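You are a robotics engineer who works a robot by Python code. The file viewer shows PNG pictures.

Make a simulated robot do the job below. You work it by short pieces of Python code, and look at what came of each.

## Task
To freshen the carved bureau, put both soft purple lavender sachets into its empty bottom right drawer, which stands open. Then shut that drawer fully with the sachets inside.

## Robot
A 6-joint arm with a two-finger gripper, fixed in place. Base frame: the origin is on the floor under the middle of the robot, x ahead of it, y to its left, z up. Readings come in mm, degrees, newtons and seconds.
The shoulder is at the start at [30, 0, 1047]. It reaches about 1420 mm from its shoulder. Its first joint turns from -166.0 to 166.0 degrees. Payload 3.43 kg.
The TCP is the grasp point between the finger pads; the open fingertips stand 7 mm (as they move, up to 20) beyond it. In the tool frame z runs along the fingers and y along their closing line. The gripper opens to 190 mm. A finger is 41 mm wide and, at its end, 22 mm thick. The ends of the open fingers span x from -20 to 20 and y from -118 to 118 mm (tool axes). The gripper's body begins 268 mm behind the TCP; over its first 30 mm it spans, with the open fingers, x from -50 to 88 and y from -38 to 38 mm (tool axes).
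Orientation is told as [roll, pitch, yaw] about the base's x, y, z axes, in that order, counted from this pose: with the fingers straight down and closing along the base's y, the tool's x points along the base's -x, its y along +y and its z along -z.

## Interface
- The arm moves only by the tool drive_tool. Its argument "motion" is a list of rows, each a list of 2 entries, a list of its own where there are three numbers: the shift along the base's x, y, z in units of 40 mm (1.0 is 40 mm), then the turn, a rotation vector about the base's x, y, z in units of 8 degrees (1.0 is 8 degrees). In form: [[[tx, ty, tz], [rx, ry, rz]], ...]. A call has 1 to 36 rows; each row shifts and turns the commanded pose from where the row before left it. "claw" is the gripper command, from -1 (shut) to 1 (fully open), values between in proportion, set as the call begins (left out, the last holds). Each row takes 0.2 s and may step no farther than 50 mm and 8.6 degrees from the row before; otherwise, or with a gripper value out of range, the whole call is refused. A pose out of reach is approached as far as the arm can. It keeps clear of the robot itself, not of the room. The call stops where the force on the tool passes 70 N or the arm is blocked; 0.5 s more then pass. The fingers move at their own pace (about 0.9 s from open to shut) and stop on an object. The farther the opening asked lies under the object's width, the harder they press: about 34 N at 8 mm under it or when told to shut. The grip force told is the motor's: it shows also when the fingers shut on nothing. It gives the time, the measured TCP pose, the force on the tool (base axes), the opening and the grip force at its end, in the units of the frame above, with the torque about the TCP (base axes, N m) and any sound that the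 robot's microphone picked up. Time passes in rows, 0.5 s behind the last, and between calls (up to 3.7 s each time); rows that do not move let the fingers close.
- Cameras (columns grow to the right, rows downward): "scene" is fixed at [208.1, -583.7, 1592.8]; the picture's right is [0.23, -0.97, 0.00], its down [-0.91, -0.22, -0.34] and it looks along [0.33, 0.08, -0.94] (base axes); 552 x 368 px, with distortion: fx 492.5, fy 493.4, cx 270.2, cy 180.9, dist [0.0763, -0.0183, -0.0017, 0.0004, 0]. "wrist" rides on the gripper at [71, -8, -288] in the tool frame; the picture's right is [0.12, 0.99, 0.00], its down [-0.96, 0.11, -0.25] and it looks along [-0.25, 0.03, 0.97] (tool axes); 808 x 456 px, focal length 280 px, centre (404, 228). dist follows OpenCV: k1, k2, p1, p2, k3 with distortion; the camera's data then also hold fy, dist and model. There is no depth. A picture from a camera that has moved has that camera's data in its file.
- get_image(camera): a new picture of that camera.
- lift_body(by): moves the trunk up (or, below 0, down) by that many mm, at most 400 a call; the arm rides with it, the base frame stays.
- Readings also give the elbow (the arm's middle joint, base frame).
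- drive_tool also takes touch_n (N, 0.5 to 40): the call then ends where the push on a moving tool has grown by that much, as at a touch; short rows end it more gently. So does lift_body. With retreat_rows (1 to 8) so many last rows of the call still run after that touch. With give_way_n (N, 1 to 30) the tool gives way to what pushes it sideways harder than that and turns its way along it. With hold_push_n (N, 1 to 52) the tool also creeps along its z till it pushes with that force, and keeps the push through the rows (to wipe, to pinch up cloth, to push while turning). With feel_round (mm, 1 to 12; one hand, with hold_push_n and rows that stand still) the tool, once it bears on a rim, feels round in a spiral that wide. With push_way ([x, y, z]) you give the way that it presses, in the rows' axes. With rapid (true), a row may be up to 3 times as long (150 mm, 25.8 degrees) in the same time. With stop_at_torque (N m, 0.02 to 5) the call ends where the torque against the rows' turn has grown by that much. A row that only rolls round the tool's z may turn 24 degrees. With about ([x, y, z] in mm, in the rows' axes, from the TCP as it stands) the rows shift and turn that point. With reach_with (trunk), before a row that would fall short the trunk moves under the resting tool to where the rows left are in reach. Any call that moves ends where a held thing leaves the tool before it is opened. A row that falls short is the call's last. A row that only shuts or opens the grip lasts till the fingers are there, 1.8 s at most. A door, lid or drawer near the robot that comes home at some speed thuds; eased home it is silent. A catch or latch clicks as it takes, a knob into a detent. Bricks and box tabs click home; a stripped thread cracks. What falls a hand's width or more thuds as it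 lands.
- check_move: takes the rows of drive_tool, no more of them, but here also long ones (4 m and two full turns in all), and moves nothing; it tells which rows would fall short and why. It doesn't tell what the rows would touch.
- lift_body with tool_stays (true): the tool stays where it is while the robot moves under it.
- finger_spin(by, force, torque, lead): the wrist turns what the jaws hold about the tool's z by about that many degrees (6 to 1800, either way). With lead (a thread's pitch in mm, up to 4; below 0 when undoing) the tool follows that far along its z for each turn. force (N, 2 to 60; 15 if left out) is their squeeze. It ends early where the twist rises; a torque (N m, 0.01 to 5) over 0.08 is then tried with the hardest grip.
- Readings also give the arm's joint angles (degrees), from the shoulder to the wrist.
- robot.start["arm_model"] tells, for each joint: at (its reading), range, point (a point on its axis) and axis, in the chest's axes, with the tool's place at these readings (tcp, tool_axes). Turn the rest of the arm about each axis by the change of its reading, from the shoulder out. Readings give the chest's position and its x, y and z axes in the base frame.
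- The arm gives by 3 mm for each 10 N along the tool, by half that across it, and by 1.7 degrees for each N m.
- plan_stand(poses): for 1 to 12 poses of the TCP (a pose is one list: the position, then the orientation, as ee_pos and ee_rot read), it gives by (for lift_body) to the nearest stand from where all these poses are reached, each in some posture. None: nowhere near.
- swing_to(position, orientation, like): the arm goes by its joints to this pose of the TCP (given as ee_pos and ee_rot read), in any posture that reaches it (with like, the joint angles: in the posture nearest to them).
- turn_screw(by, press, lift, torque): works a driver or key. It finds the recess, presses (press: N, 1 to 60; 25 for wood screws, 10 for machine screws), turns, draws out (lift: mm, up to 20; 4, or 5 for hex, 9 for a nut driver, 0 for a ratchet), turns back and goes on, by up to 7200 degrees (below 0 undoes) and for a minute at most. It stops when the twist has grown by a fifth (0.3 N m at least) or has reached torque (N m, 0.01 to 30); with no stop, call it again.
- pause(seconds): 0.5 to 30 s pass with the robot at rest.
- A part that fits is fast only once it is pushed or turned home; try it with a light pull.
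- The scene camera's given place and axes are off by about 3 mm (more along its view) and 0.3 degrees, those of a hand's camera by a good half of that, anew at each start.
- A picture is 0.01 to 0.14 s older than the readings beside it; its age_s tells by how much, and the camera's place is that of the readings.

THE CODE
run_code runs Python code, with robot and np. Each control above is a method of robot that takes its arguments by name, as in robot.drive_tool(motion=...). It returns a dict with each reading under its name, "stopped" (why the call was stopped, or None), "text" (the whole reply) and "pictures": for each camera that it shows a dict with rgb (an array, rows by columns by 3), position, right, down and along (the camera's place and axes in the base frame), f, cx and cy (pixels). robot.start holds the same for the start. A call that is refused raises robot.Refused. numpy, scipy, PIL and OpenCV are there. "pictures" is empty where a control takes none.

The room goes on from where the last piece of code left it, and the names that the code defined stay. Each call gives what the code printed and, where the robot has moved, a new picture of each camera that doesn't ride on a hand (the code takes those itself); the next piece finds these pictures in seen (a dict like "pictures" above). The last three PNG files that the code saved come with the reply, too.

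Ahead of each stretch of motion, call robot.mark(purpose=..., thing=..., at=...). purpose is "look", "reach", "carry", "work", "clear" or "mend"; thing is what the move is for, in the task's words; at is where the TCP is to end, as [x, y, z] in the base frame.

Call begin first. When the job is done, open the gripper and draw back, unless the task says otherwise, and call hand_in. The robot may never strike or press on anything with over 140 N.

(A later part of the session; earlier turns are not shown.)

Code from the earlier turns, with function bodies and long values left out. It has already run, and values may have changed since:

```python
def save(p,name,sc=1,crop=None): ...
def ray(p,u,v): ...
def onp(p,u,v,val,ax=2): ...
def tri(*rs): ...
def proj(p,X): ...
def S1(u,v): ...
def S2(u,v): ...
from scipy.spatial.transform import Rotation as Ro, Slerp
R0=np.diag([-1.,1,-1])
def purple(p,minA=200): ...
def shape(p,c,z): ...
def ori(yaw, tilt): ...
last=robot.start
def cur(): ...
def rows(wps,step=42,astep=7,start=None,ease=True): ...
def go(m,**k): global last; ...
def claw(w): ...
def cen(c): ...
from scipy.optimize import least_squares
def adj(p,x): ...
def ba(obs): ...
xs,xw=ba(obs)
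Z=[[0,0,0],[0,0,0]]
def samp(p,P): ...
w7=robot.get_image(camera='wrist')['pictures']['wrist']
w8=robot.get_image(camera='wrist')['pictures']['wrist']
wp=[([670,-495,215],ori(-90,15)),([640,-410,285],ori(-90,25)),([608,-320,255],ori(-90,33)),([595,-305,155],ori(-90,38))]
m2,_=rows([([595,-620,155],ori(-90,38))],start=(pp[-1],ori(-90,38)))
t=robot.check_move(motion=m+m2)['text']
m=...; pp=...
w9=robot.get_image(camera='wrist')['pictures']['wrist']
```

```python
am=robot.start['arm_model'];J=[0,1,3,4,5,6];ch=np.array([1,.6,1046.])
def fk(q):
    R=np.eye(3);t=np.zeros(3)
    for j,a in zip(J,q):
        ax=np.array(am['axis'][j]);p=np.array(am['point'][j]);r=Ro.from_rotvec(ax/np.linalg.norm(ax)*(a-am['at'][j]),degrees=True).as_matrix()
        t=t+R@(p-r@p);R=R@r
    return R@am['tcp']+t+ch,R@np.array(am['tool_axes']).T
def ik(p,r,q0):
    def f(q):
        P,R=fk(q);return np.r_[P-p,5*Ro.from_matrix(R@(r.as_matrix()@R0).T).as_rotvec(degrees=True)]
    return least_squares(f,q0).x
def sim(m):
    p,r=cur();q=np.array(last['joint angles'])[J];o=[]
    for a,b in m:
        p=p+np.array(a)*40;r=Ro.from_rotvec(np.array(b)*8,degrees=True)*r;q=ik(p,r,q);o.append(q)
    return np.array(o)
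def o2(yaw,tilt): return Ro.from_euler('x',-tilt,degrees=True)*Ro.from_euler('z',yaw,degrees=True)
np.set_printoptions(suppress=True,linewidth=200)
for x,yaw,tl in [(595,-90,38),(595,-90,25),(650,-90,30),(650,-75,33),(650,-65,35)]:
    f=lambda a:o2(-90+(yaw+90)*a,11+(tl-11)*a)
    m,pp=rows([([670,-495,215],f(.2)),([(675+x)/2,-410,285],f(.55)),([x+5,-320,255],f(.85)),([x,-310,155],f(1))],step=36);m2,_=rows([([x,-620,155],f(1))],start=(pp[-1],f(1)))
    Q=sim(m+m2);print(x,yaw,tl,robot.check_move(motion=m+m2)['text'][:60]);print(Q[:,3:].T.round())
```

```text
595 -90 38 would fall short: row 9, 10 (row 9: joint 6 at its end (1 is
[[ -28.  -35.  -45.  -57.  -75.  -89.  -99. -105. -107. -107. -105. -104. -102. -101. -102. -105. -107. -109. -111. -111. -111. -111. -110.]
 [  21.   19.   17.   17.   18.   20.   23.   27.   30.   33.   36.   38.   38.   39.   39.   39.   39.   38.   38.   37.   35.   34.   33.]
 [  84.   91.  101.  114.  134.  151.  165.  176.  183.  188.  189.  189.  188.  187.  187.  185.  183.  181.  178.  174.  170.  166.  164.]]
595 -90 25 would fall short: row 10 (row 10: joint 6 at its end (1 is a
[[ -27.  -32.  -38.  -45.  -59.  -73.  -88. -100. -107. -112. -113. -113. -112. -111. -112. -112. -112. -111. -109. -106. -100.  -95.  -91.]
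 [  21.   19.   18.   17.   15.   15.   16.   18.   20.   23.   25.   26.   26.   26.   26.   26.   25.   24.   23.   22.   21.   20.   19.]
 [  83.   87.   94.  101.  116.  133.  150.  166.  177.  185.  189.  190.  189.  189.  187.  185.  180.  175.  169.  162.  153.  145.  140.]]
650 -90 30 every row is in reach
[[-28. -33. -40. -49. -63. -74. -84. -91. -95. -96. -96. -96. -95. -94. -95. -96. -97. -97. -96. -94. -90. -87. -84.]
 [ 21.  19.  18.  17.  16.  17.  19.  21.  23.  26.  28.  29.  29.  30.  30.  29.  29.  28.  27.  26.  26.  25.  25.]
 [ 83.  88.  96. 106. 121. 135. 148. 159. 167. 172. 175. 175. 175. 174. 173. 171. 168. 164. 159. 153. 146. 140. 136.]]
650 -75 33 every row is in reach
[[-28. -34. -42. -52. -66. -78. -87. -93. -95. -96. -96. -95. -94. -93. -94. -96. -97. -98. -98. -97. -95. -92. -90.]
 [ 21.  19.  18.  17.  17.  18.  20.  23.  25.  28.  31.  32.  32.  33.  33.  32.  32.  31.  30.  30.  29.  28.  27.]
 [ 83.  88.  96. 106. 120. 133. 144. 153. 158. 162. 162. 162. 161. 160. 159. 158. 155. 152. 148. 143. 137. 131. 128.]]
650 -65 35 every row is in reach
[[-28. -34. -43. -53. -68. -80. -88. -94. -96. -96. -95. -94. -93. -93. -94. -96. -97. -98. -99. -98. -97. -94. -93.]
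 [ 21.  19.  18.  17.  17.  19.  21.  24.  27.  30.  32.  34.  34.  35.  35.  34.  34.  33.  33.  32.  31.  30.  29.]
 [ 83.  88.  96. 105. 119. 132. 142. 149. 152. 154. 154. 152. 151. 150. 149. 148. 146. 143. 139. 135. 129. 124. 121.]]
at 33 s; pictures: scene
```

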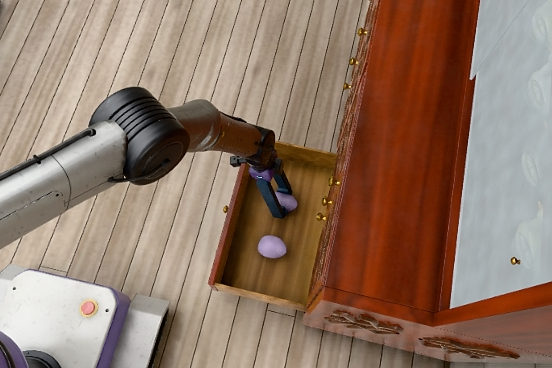

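```python
f=lambda a:o2(-90+15*a,11+22*a)
robot.mark(purpose='clear',thing='far lavender sachet',at=[672,-495,215])
go([Z],claw=claw(98))
m,pp=rows([([672,-495,215],f(.2))],step=42);go(m)
robot.mark(purpose='reach',thing='bottom right drawer',at=[648,-310,160])
m,pp=rows([([662,-425,285],f(.55)),([652,-320,260],f(.85)),([648,-310,160],f(1))],step=38)
t=robot.check_move(motion=m)['text'];print(pp.round(),t)
if t.startswith('every'): go(m,claw=-1)
w9=robot.get_image(camera='wrist')['pictures']['wrist'];save(w9,'w.png',2)
```

```text
time: 34.2
ee_pos: [673.8, -505.7, 98.5]
ee_rot: [0.0, -11.0, -90.5]
force: [-0.3, -0.3, -0.7]
mean force: [0.07, -0.23, -0.2]
ft_torque: [0.01, 0.01, 0.01]
width: 98.3
finger_force: 0.1
joint angles: [33.5, 102.8, 0.0, 51.4, -25.5, 21.7, 80.4]
elbow: [483.6, -301.2, 878.3]
joints allow a turn about the tool's z of: [90.0, -250.0]
trunk travel left (down, up): [-24.0, 416.0]
chest position: [1.1, 0.6, 1046.0]
chest axes: [[1.0, 0.0, -0.001], [0.0, 1.0, 0.0001], [0.001, -0.0001, 1.0]]
time: 35.5
ee_pos: [673.4, -494.0, 215.8]
ee_rot: [-0.4, -15.3, -86.6]
force: [-0.2, -0.4, 0.3]
ft_torque: [-0.02, 0.0, -0.01]
width: 98.3
finger_force: 0.0
joint angles: [31.0, 88.9, 0.0, 73.1, -54.0, 16.0, 107.6]
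elbow: [521.0, -294.5, 1011.6]
joints allow a turn about the tool's z of: [70.0, -280.0]
trunk travel left (down, up): [-24.0, 416.0]
chest position: [1.3, 0.6, 1046.0]
chest axes: [[1.0, 0.0, -0.0012], [0.0, 1.0, 0.0001], [0.0012, -0.0001, 1.0]]
[[ 673. -494.  216.]
 [ 672. -487.  229.]
 [ 669. -471.  254.]
 [ 665. -444.  279.]
 [ 660. -408.  284.]
 [ 657. -371.  279.]
 [ 654. -335.  270.]
 [ 650. -315.  242.]
 [ 649. -311.  205.]
 [ 648. -310.  175.]
 [ 648. -310.  160.]] every row is in reach
time: 38.0
ee_pos: [646.9, -310.2, 159.5]
ee_rot: [-10.3, -31.9, -72.2]
force: [0.4, -0.1, 0.2]
ft_torque: [-0.02, -0.06, 0.01]
width: 0.1
finger_force: 31.8
joint angles: [7.5, 96.7, 0.0, 80.5, -92.2, 33.1, 159.1]
elbow: [587.5, -71.7, 936.0]
joints allow a turn about the tool's z of: [10.0, -330.0]
trunk travel left (down, up): [-24.0, 416.0]
chest position: [1.3, 0.7, 1046.1]
chest axes: [[1.0, 0.0, -0.0011], [0.0, 1.0, 0.0], [0.0011, 0.0, 1.0]]
at 38 s; pictures: scene, w.png
```

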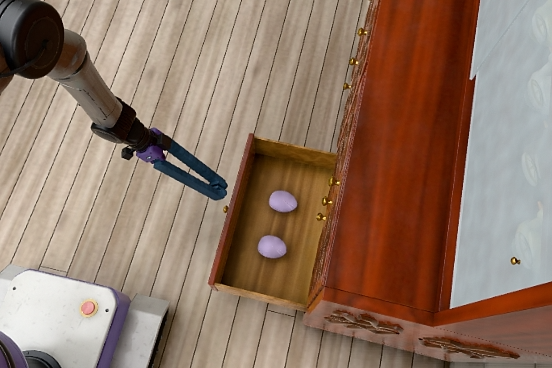

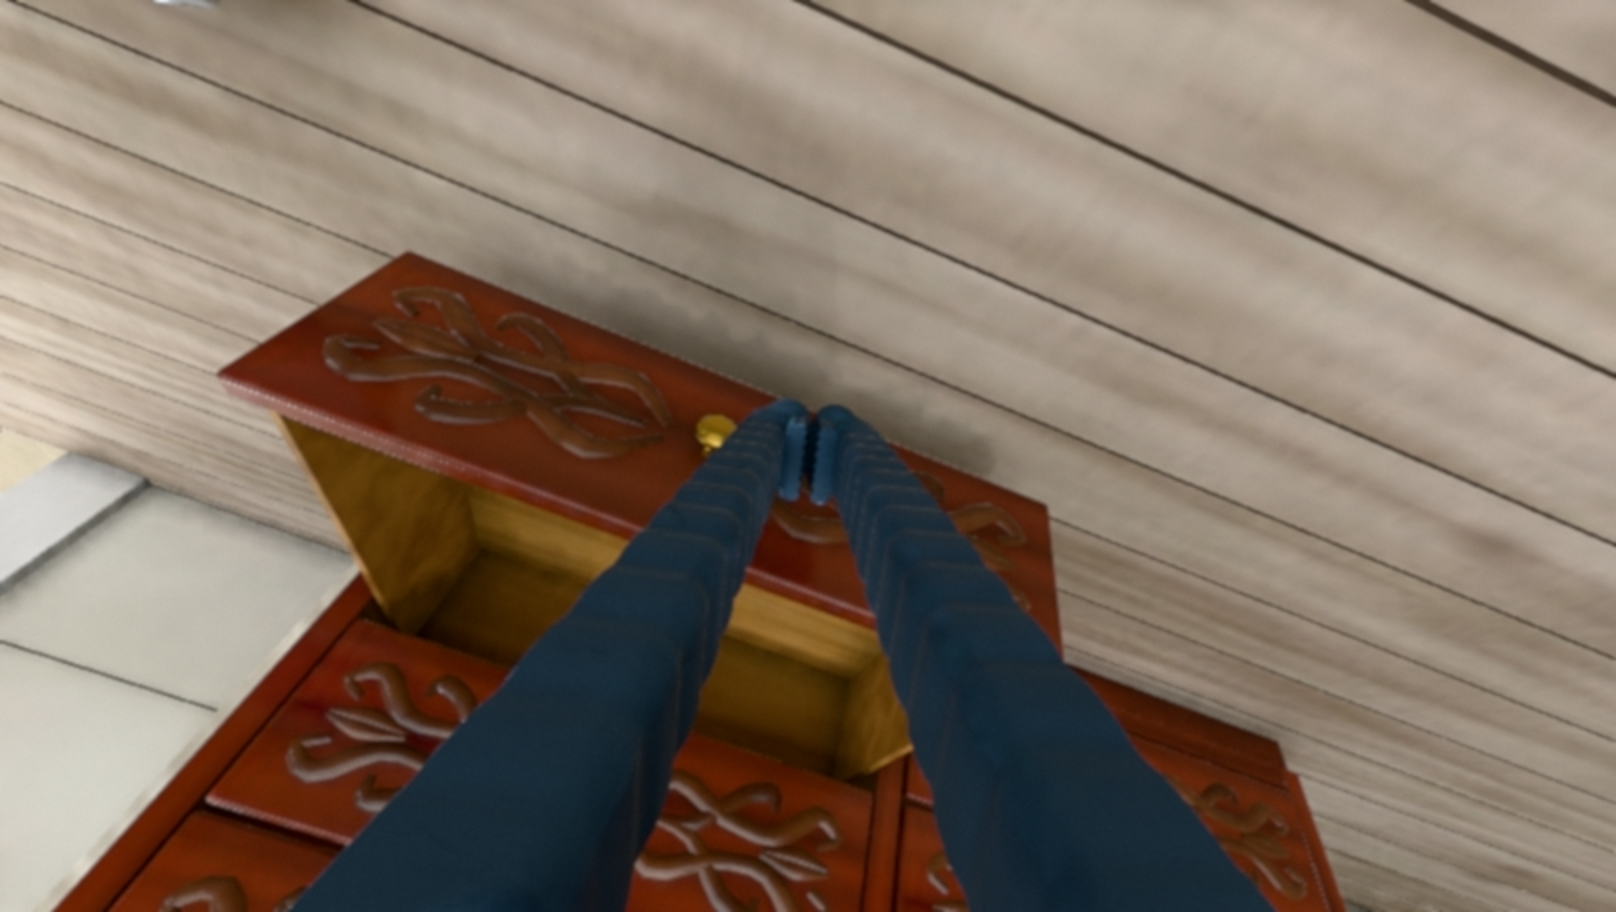

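```python
robot.mark(purpose='work',thing='bottom right drawer',at=[647,-612,160])
st=[7,7,6,6,7,10,14]+[18]*10+[16,12,9,6];print(sum(st))
go([[[0,-s/40,0],[0,0,0]] for s in st])
w10=robot.get_image(camera='wrist')['pictures']['wrist'];save(w10,'w.png',2)
```

```text
280
time: 42.4
ee_pos: [646.9, -591.0, 160.0]
ee_rot: [-10.0, -31.6, -72.5]
force: [-0.2, 1.1, -0.2]
ft_torque: [0.05, -0.03, 0.03]
width: 0.1
finger_force: 32.0
joint angles: [30.3, 99.3, 0.0, 64.3, -92.7, 28.4, 133.4]
elbow: [507.6, -281.0, 911.0]
joints allow a turn about the tool's z of: [40.0, -300.0]
trunk travel left (down, up): [-24.0, 416.0]
chest position: [1.1, 0.4, 1046.0]
chest axes: [[1.0, 0.0, -0.001], [0.0, 1.0, 0.0002], [0.001, -0.0002, 1.0]]
at 42 s; pictures: scene, w.png
```

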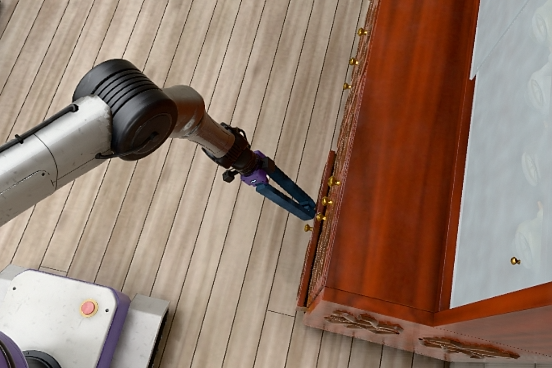

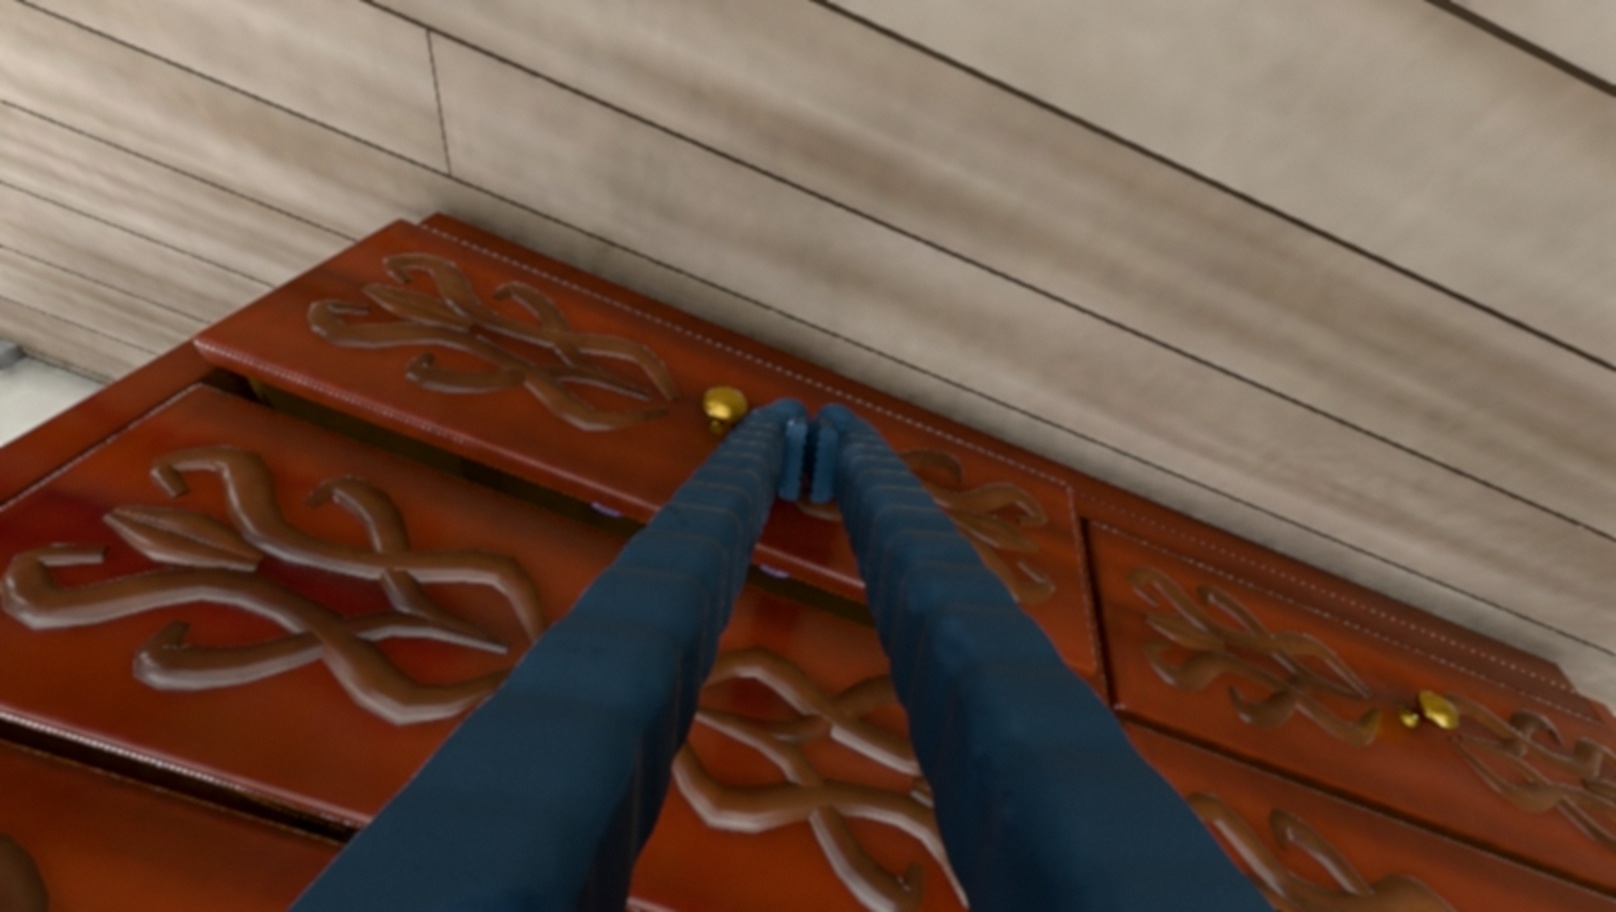

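```python
print('knob now',onp(adj(w10,xw),725/2,404/2,145))
robot.mark(purpose='work',thing='bottom right drawer',at=[647,-616,160])
go([[[0,-3/40,0],[0,0,0]]]*12,touch_n=12)
w11=robot.get_image(camera='wrist')['pictures']['wrist'];save(w11,'w.png',2)
```

```text
knob now [ 595.49656714 -595.06321683  145.        ]
time: 45.1
ee_pos: [647.6, -613.2, 161.7]
ee_rot: [-9.9, -32.0, -72.4]
force: [0.2, 2.2, 1.6]
ft_torque: [-0.04, 0.01, 0.01]
width: 0.1
finger_force: 32.3
joint angles: [31.8, 99.9, 0.0, 61.8, -90.9, 28.1, 129.7]
elbow: [499.8, -290.5, 903.7]
joints allow a turn about the tool's z of: [40.0, -300.0]
trunk travel left (down, up): [-24.0, 416.0]
chest position: [1.1, 0.6, 1046.0]
chest axes: [[1.0, 0.0, -0.0009], [0.0, 1.0, 0.0001], [0.0009, -0.0001, 1.0]]
heard: thud
stopped in row 11: the force on the tool changed by as much as was asked; the commanded pose now lies on the row's line, as far along as the tool got
at 45 s; pictures: scene, w.png
```

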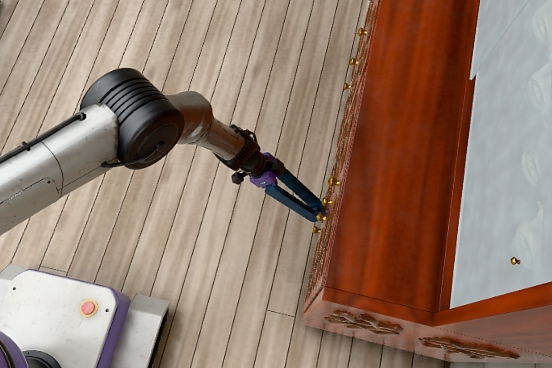

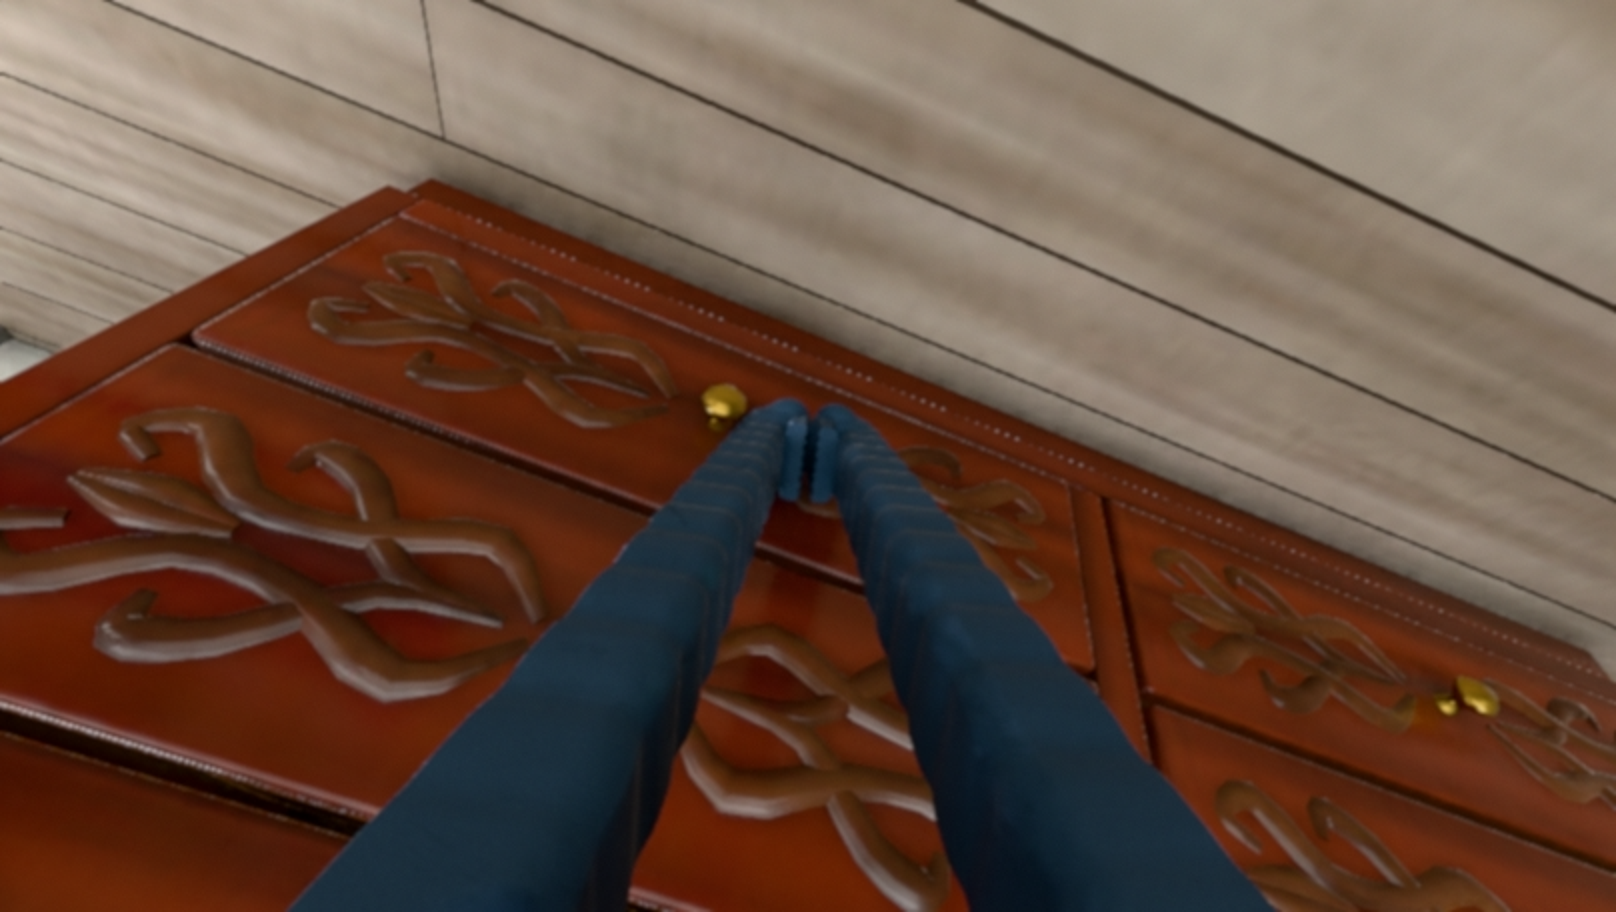

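```python
W11=adj(w11,xw);W10=adj(w10,xw)
print('knob now',onp(W11,724/2,401/2,145),'left bottom knob',onp(W11,1476/2,695/2,145))
s1=robot.get_image(camera='scene')['pictures']['scene'];save(s1,'s.png',12,(295,165,355,250));save(w11,'w.png',6,(0,70,260,260))
for y in (-640,):
  print([onp(W11,u/2,v/2,y,1).round(1) for u,v in [(399,215),(193,335),(172,344),(10,435)]])
```

```text
knob now [ 596.76670275 -617.67257938  145.        ] left bottom knob [1086.86765739 -615.03829027  145.        ]
[array([ 362.5, -640. ,   74.8]), array([ 364. , -640. ,  209.8]), array([ 362.7, -640. ,  218.1]), array([ 362.3, -640. ,  279.1])]
at 45 s; pictures: s.png, w.png
```

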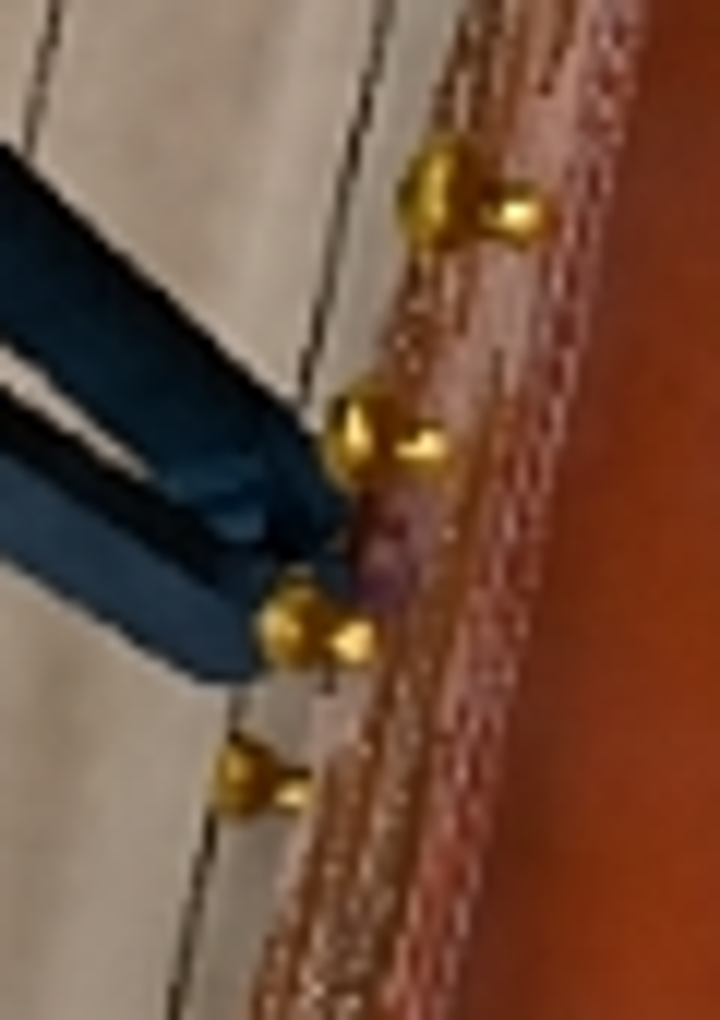

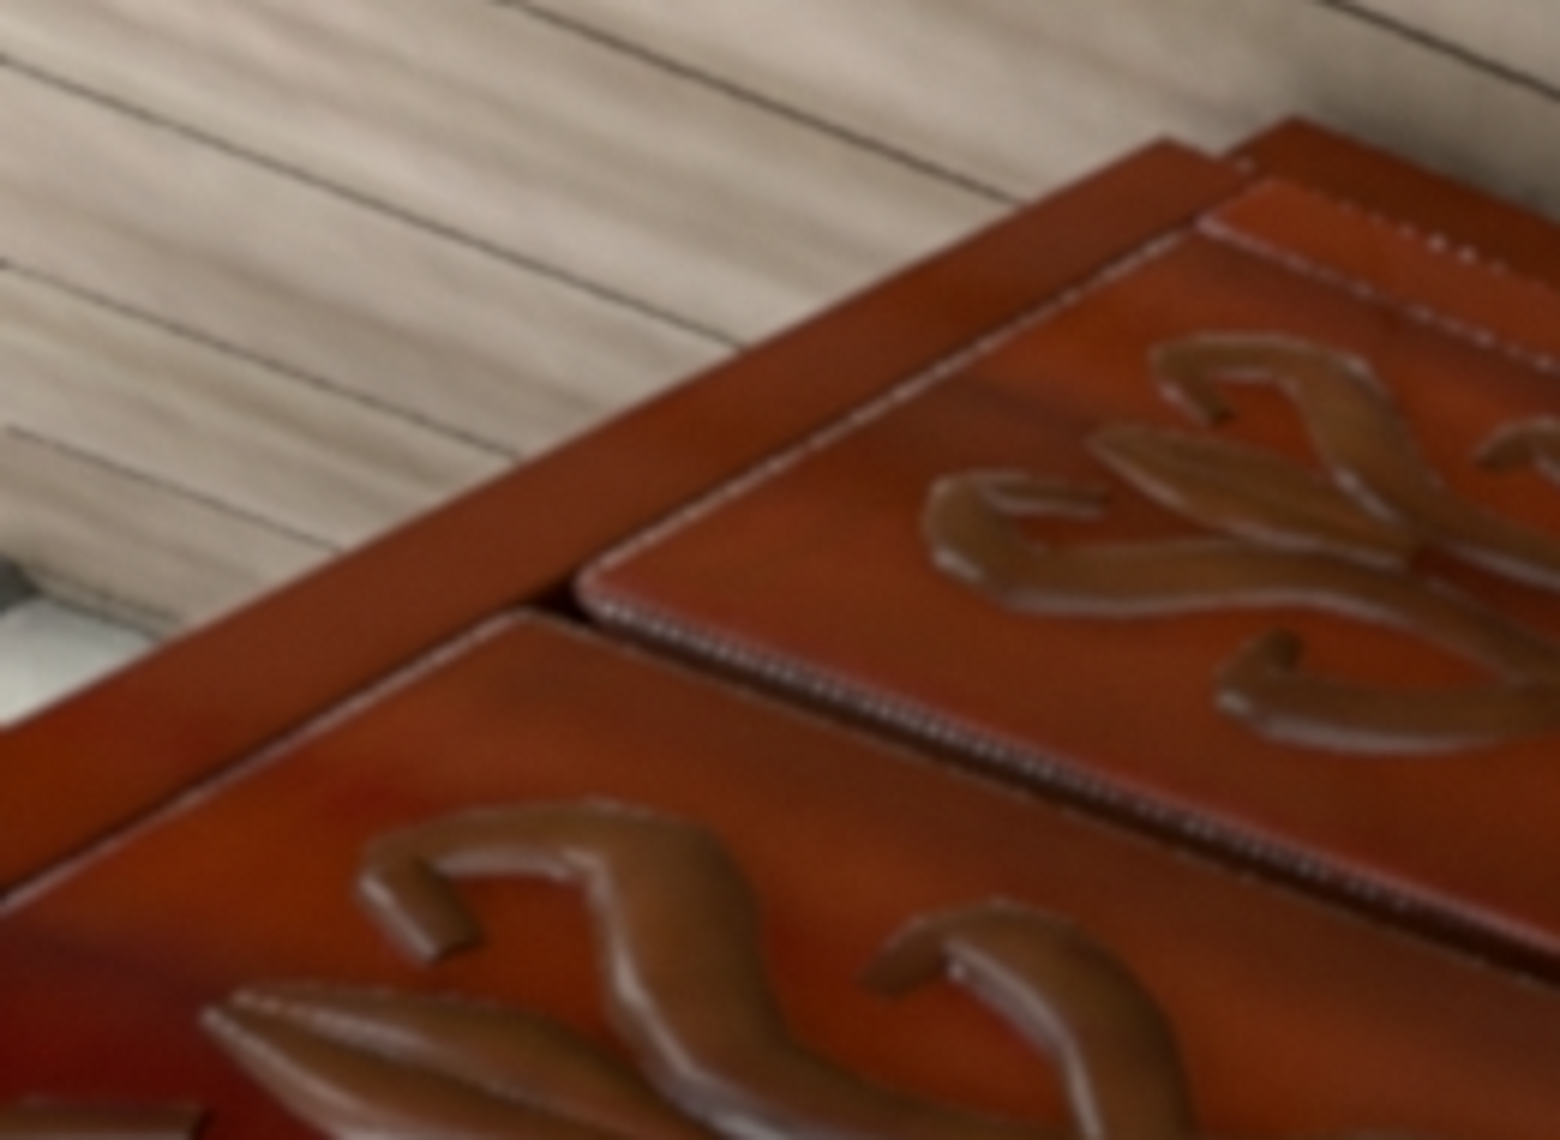

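```python
for (u,v),z in zip([(245,778),(288,628),(358,435),(440,195)],(145,287,429,571)): print(onp(adj(s1,xs),295+u/12,165+v/12,z).round(1))
robot.mark(purpose='clear',thing='bottom right drawer',at=[655,-470,260])
m,pp=rows([([648,-560,180],f(1))],step=35);go(m)
m,pp=rows([([655,-470,260],f(1))],step=40);go(m,claw=1)
w12=robot.get_image(camera='wrist')['pictures']['wrist'];save(w12,'w.png',2)
s2=robot.get_image(camera='scene')['pictures']['scene'];save(s2,'s.png',12,(295,165,355,250))
```

```text
[ 594.9 -625.   145. ]
[ 593.5 -623.1  287. ]
[ 595.2 -624.3  429. ]
[ 596.6 -624.5  571. ]
time: 46.0
ee_pos: [648.0, -560.7, 176.9]
ee_rot: [-9.7, -31.8, -72.2]
force: [-0.3, 0.5, -0.6]
ft_torque: [0.01, -0.03, 0.02]
width: 0.1
finger_force: 31.9
joint angles: [28.4, 96.7, 0.0, 70.2, -97.7, 29.0, 140.7]
elbow: [520.2, -267.6, 935.4]
joints allow a turn about the tool's z of: [30.0, -310.0]
trunk travel left (down, up): [-24.0, 416.0]
chest position: [1.3, 0.5, 1046.0]
chest axes: [[1.0, 0.0, -0.0012], [0.0, 1.0, 0.0002], [0.0012, -0.0002, 1.0]]
time: 47.5
ee_pos: [655.5, -469.6, 261.0]
ee_rot: [-9.6, -31.7, -72.3]
force: [0.0, -0.9, 0.1]
ft_torque: [-0.01, 0.02, -0.02]
width: 189.9
finger_force: 0.0
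joint angles: [21.4, 86.9, 0.0, 85.9, -100.6, 30.9, 152.1]
elbow: [566.2, -211.7, 1031.4]
joints allow a turn about the tool's z of: [20.0, -320.0]
trunk travel left (down, up): [-24.0, 416.0]
chest position: [1.3, 0.6, 1046.0]
chest axes: [[1.0, 0.0, -0.0011], [0.0, 1.0, 0.0001], [0.0011, -0.0001, 1.0]]
at 47 s; pictures: scene, w.png, s.png
```

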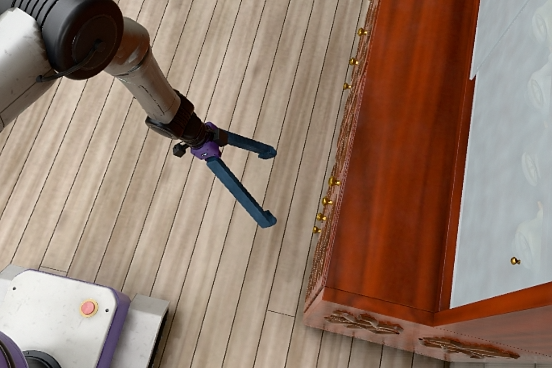

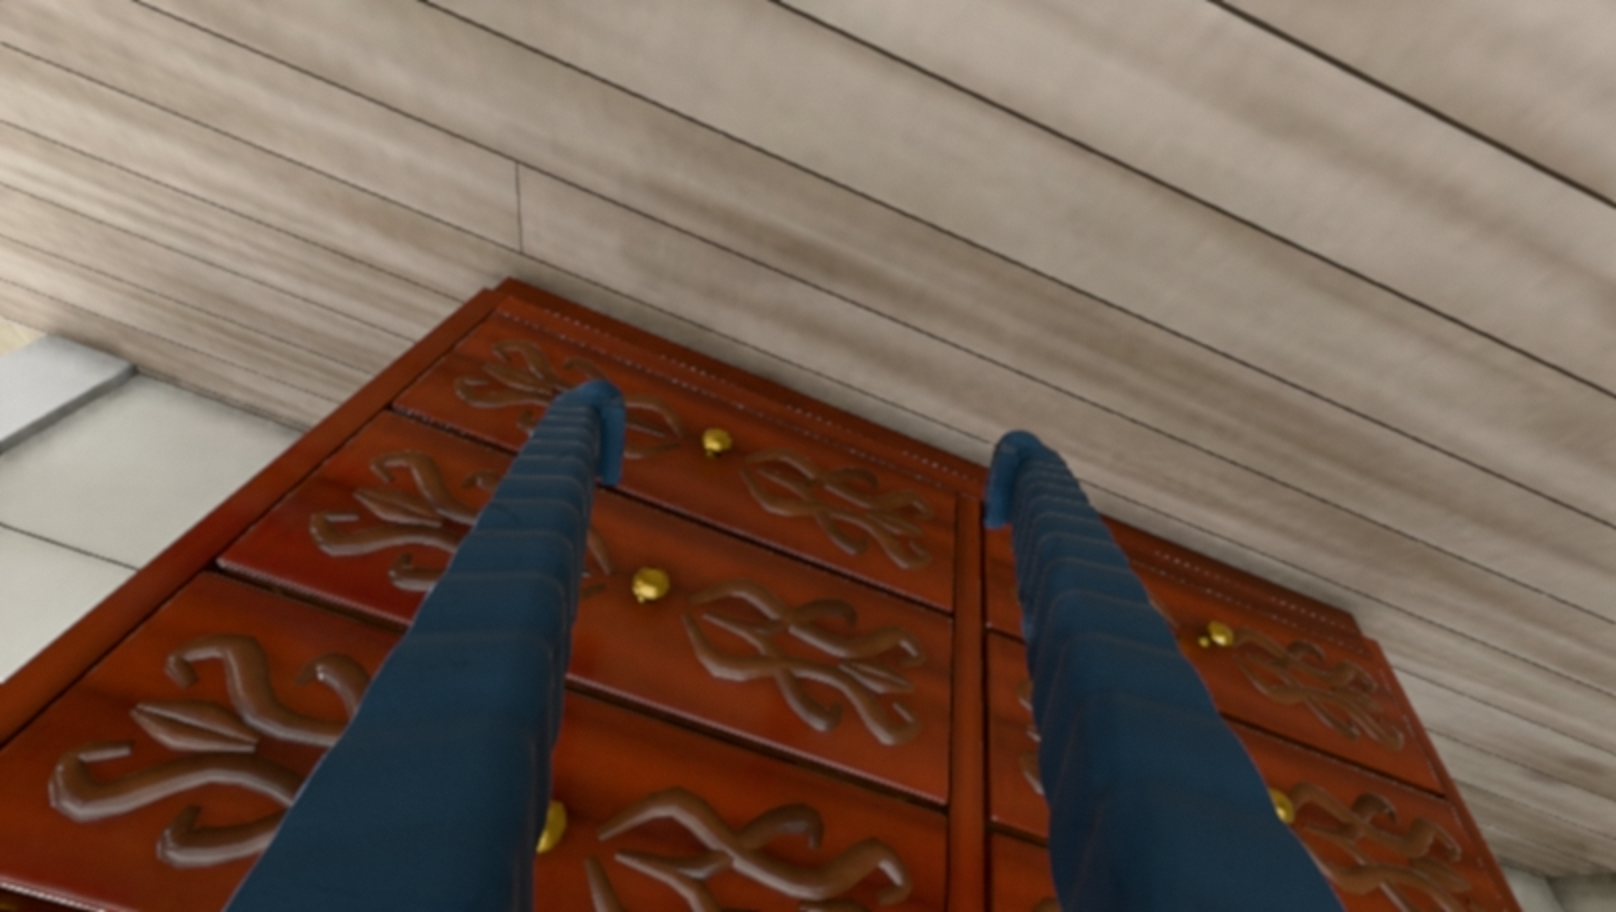

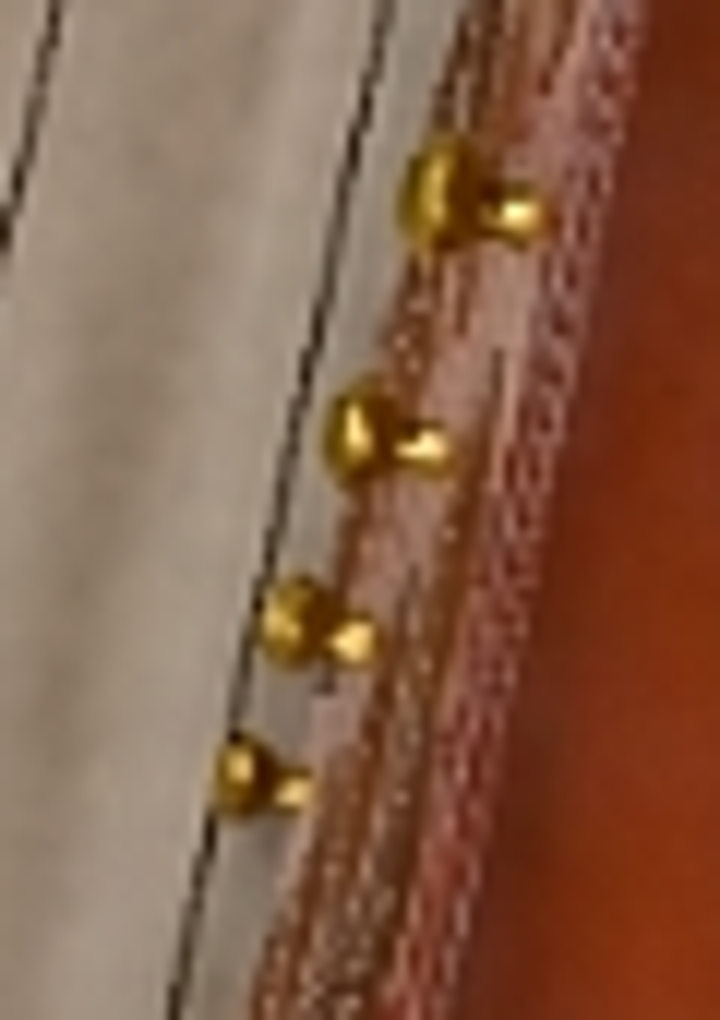

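Request:
hand_in()

```text
Handed in.
```

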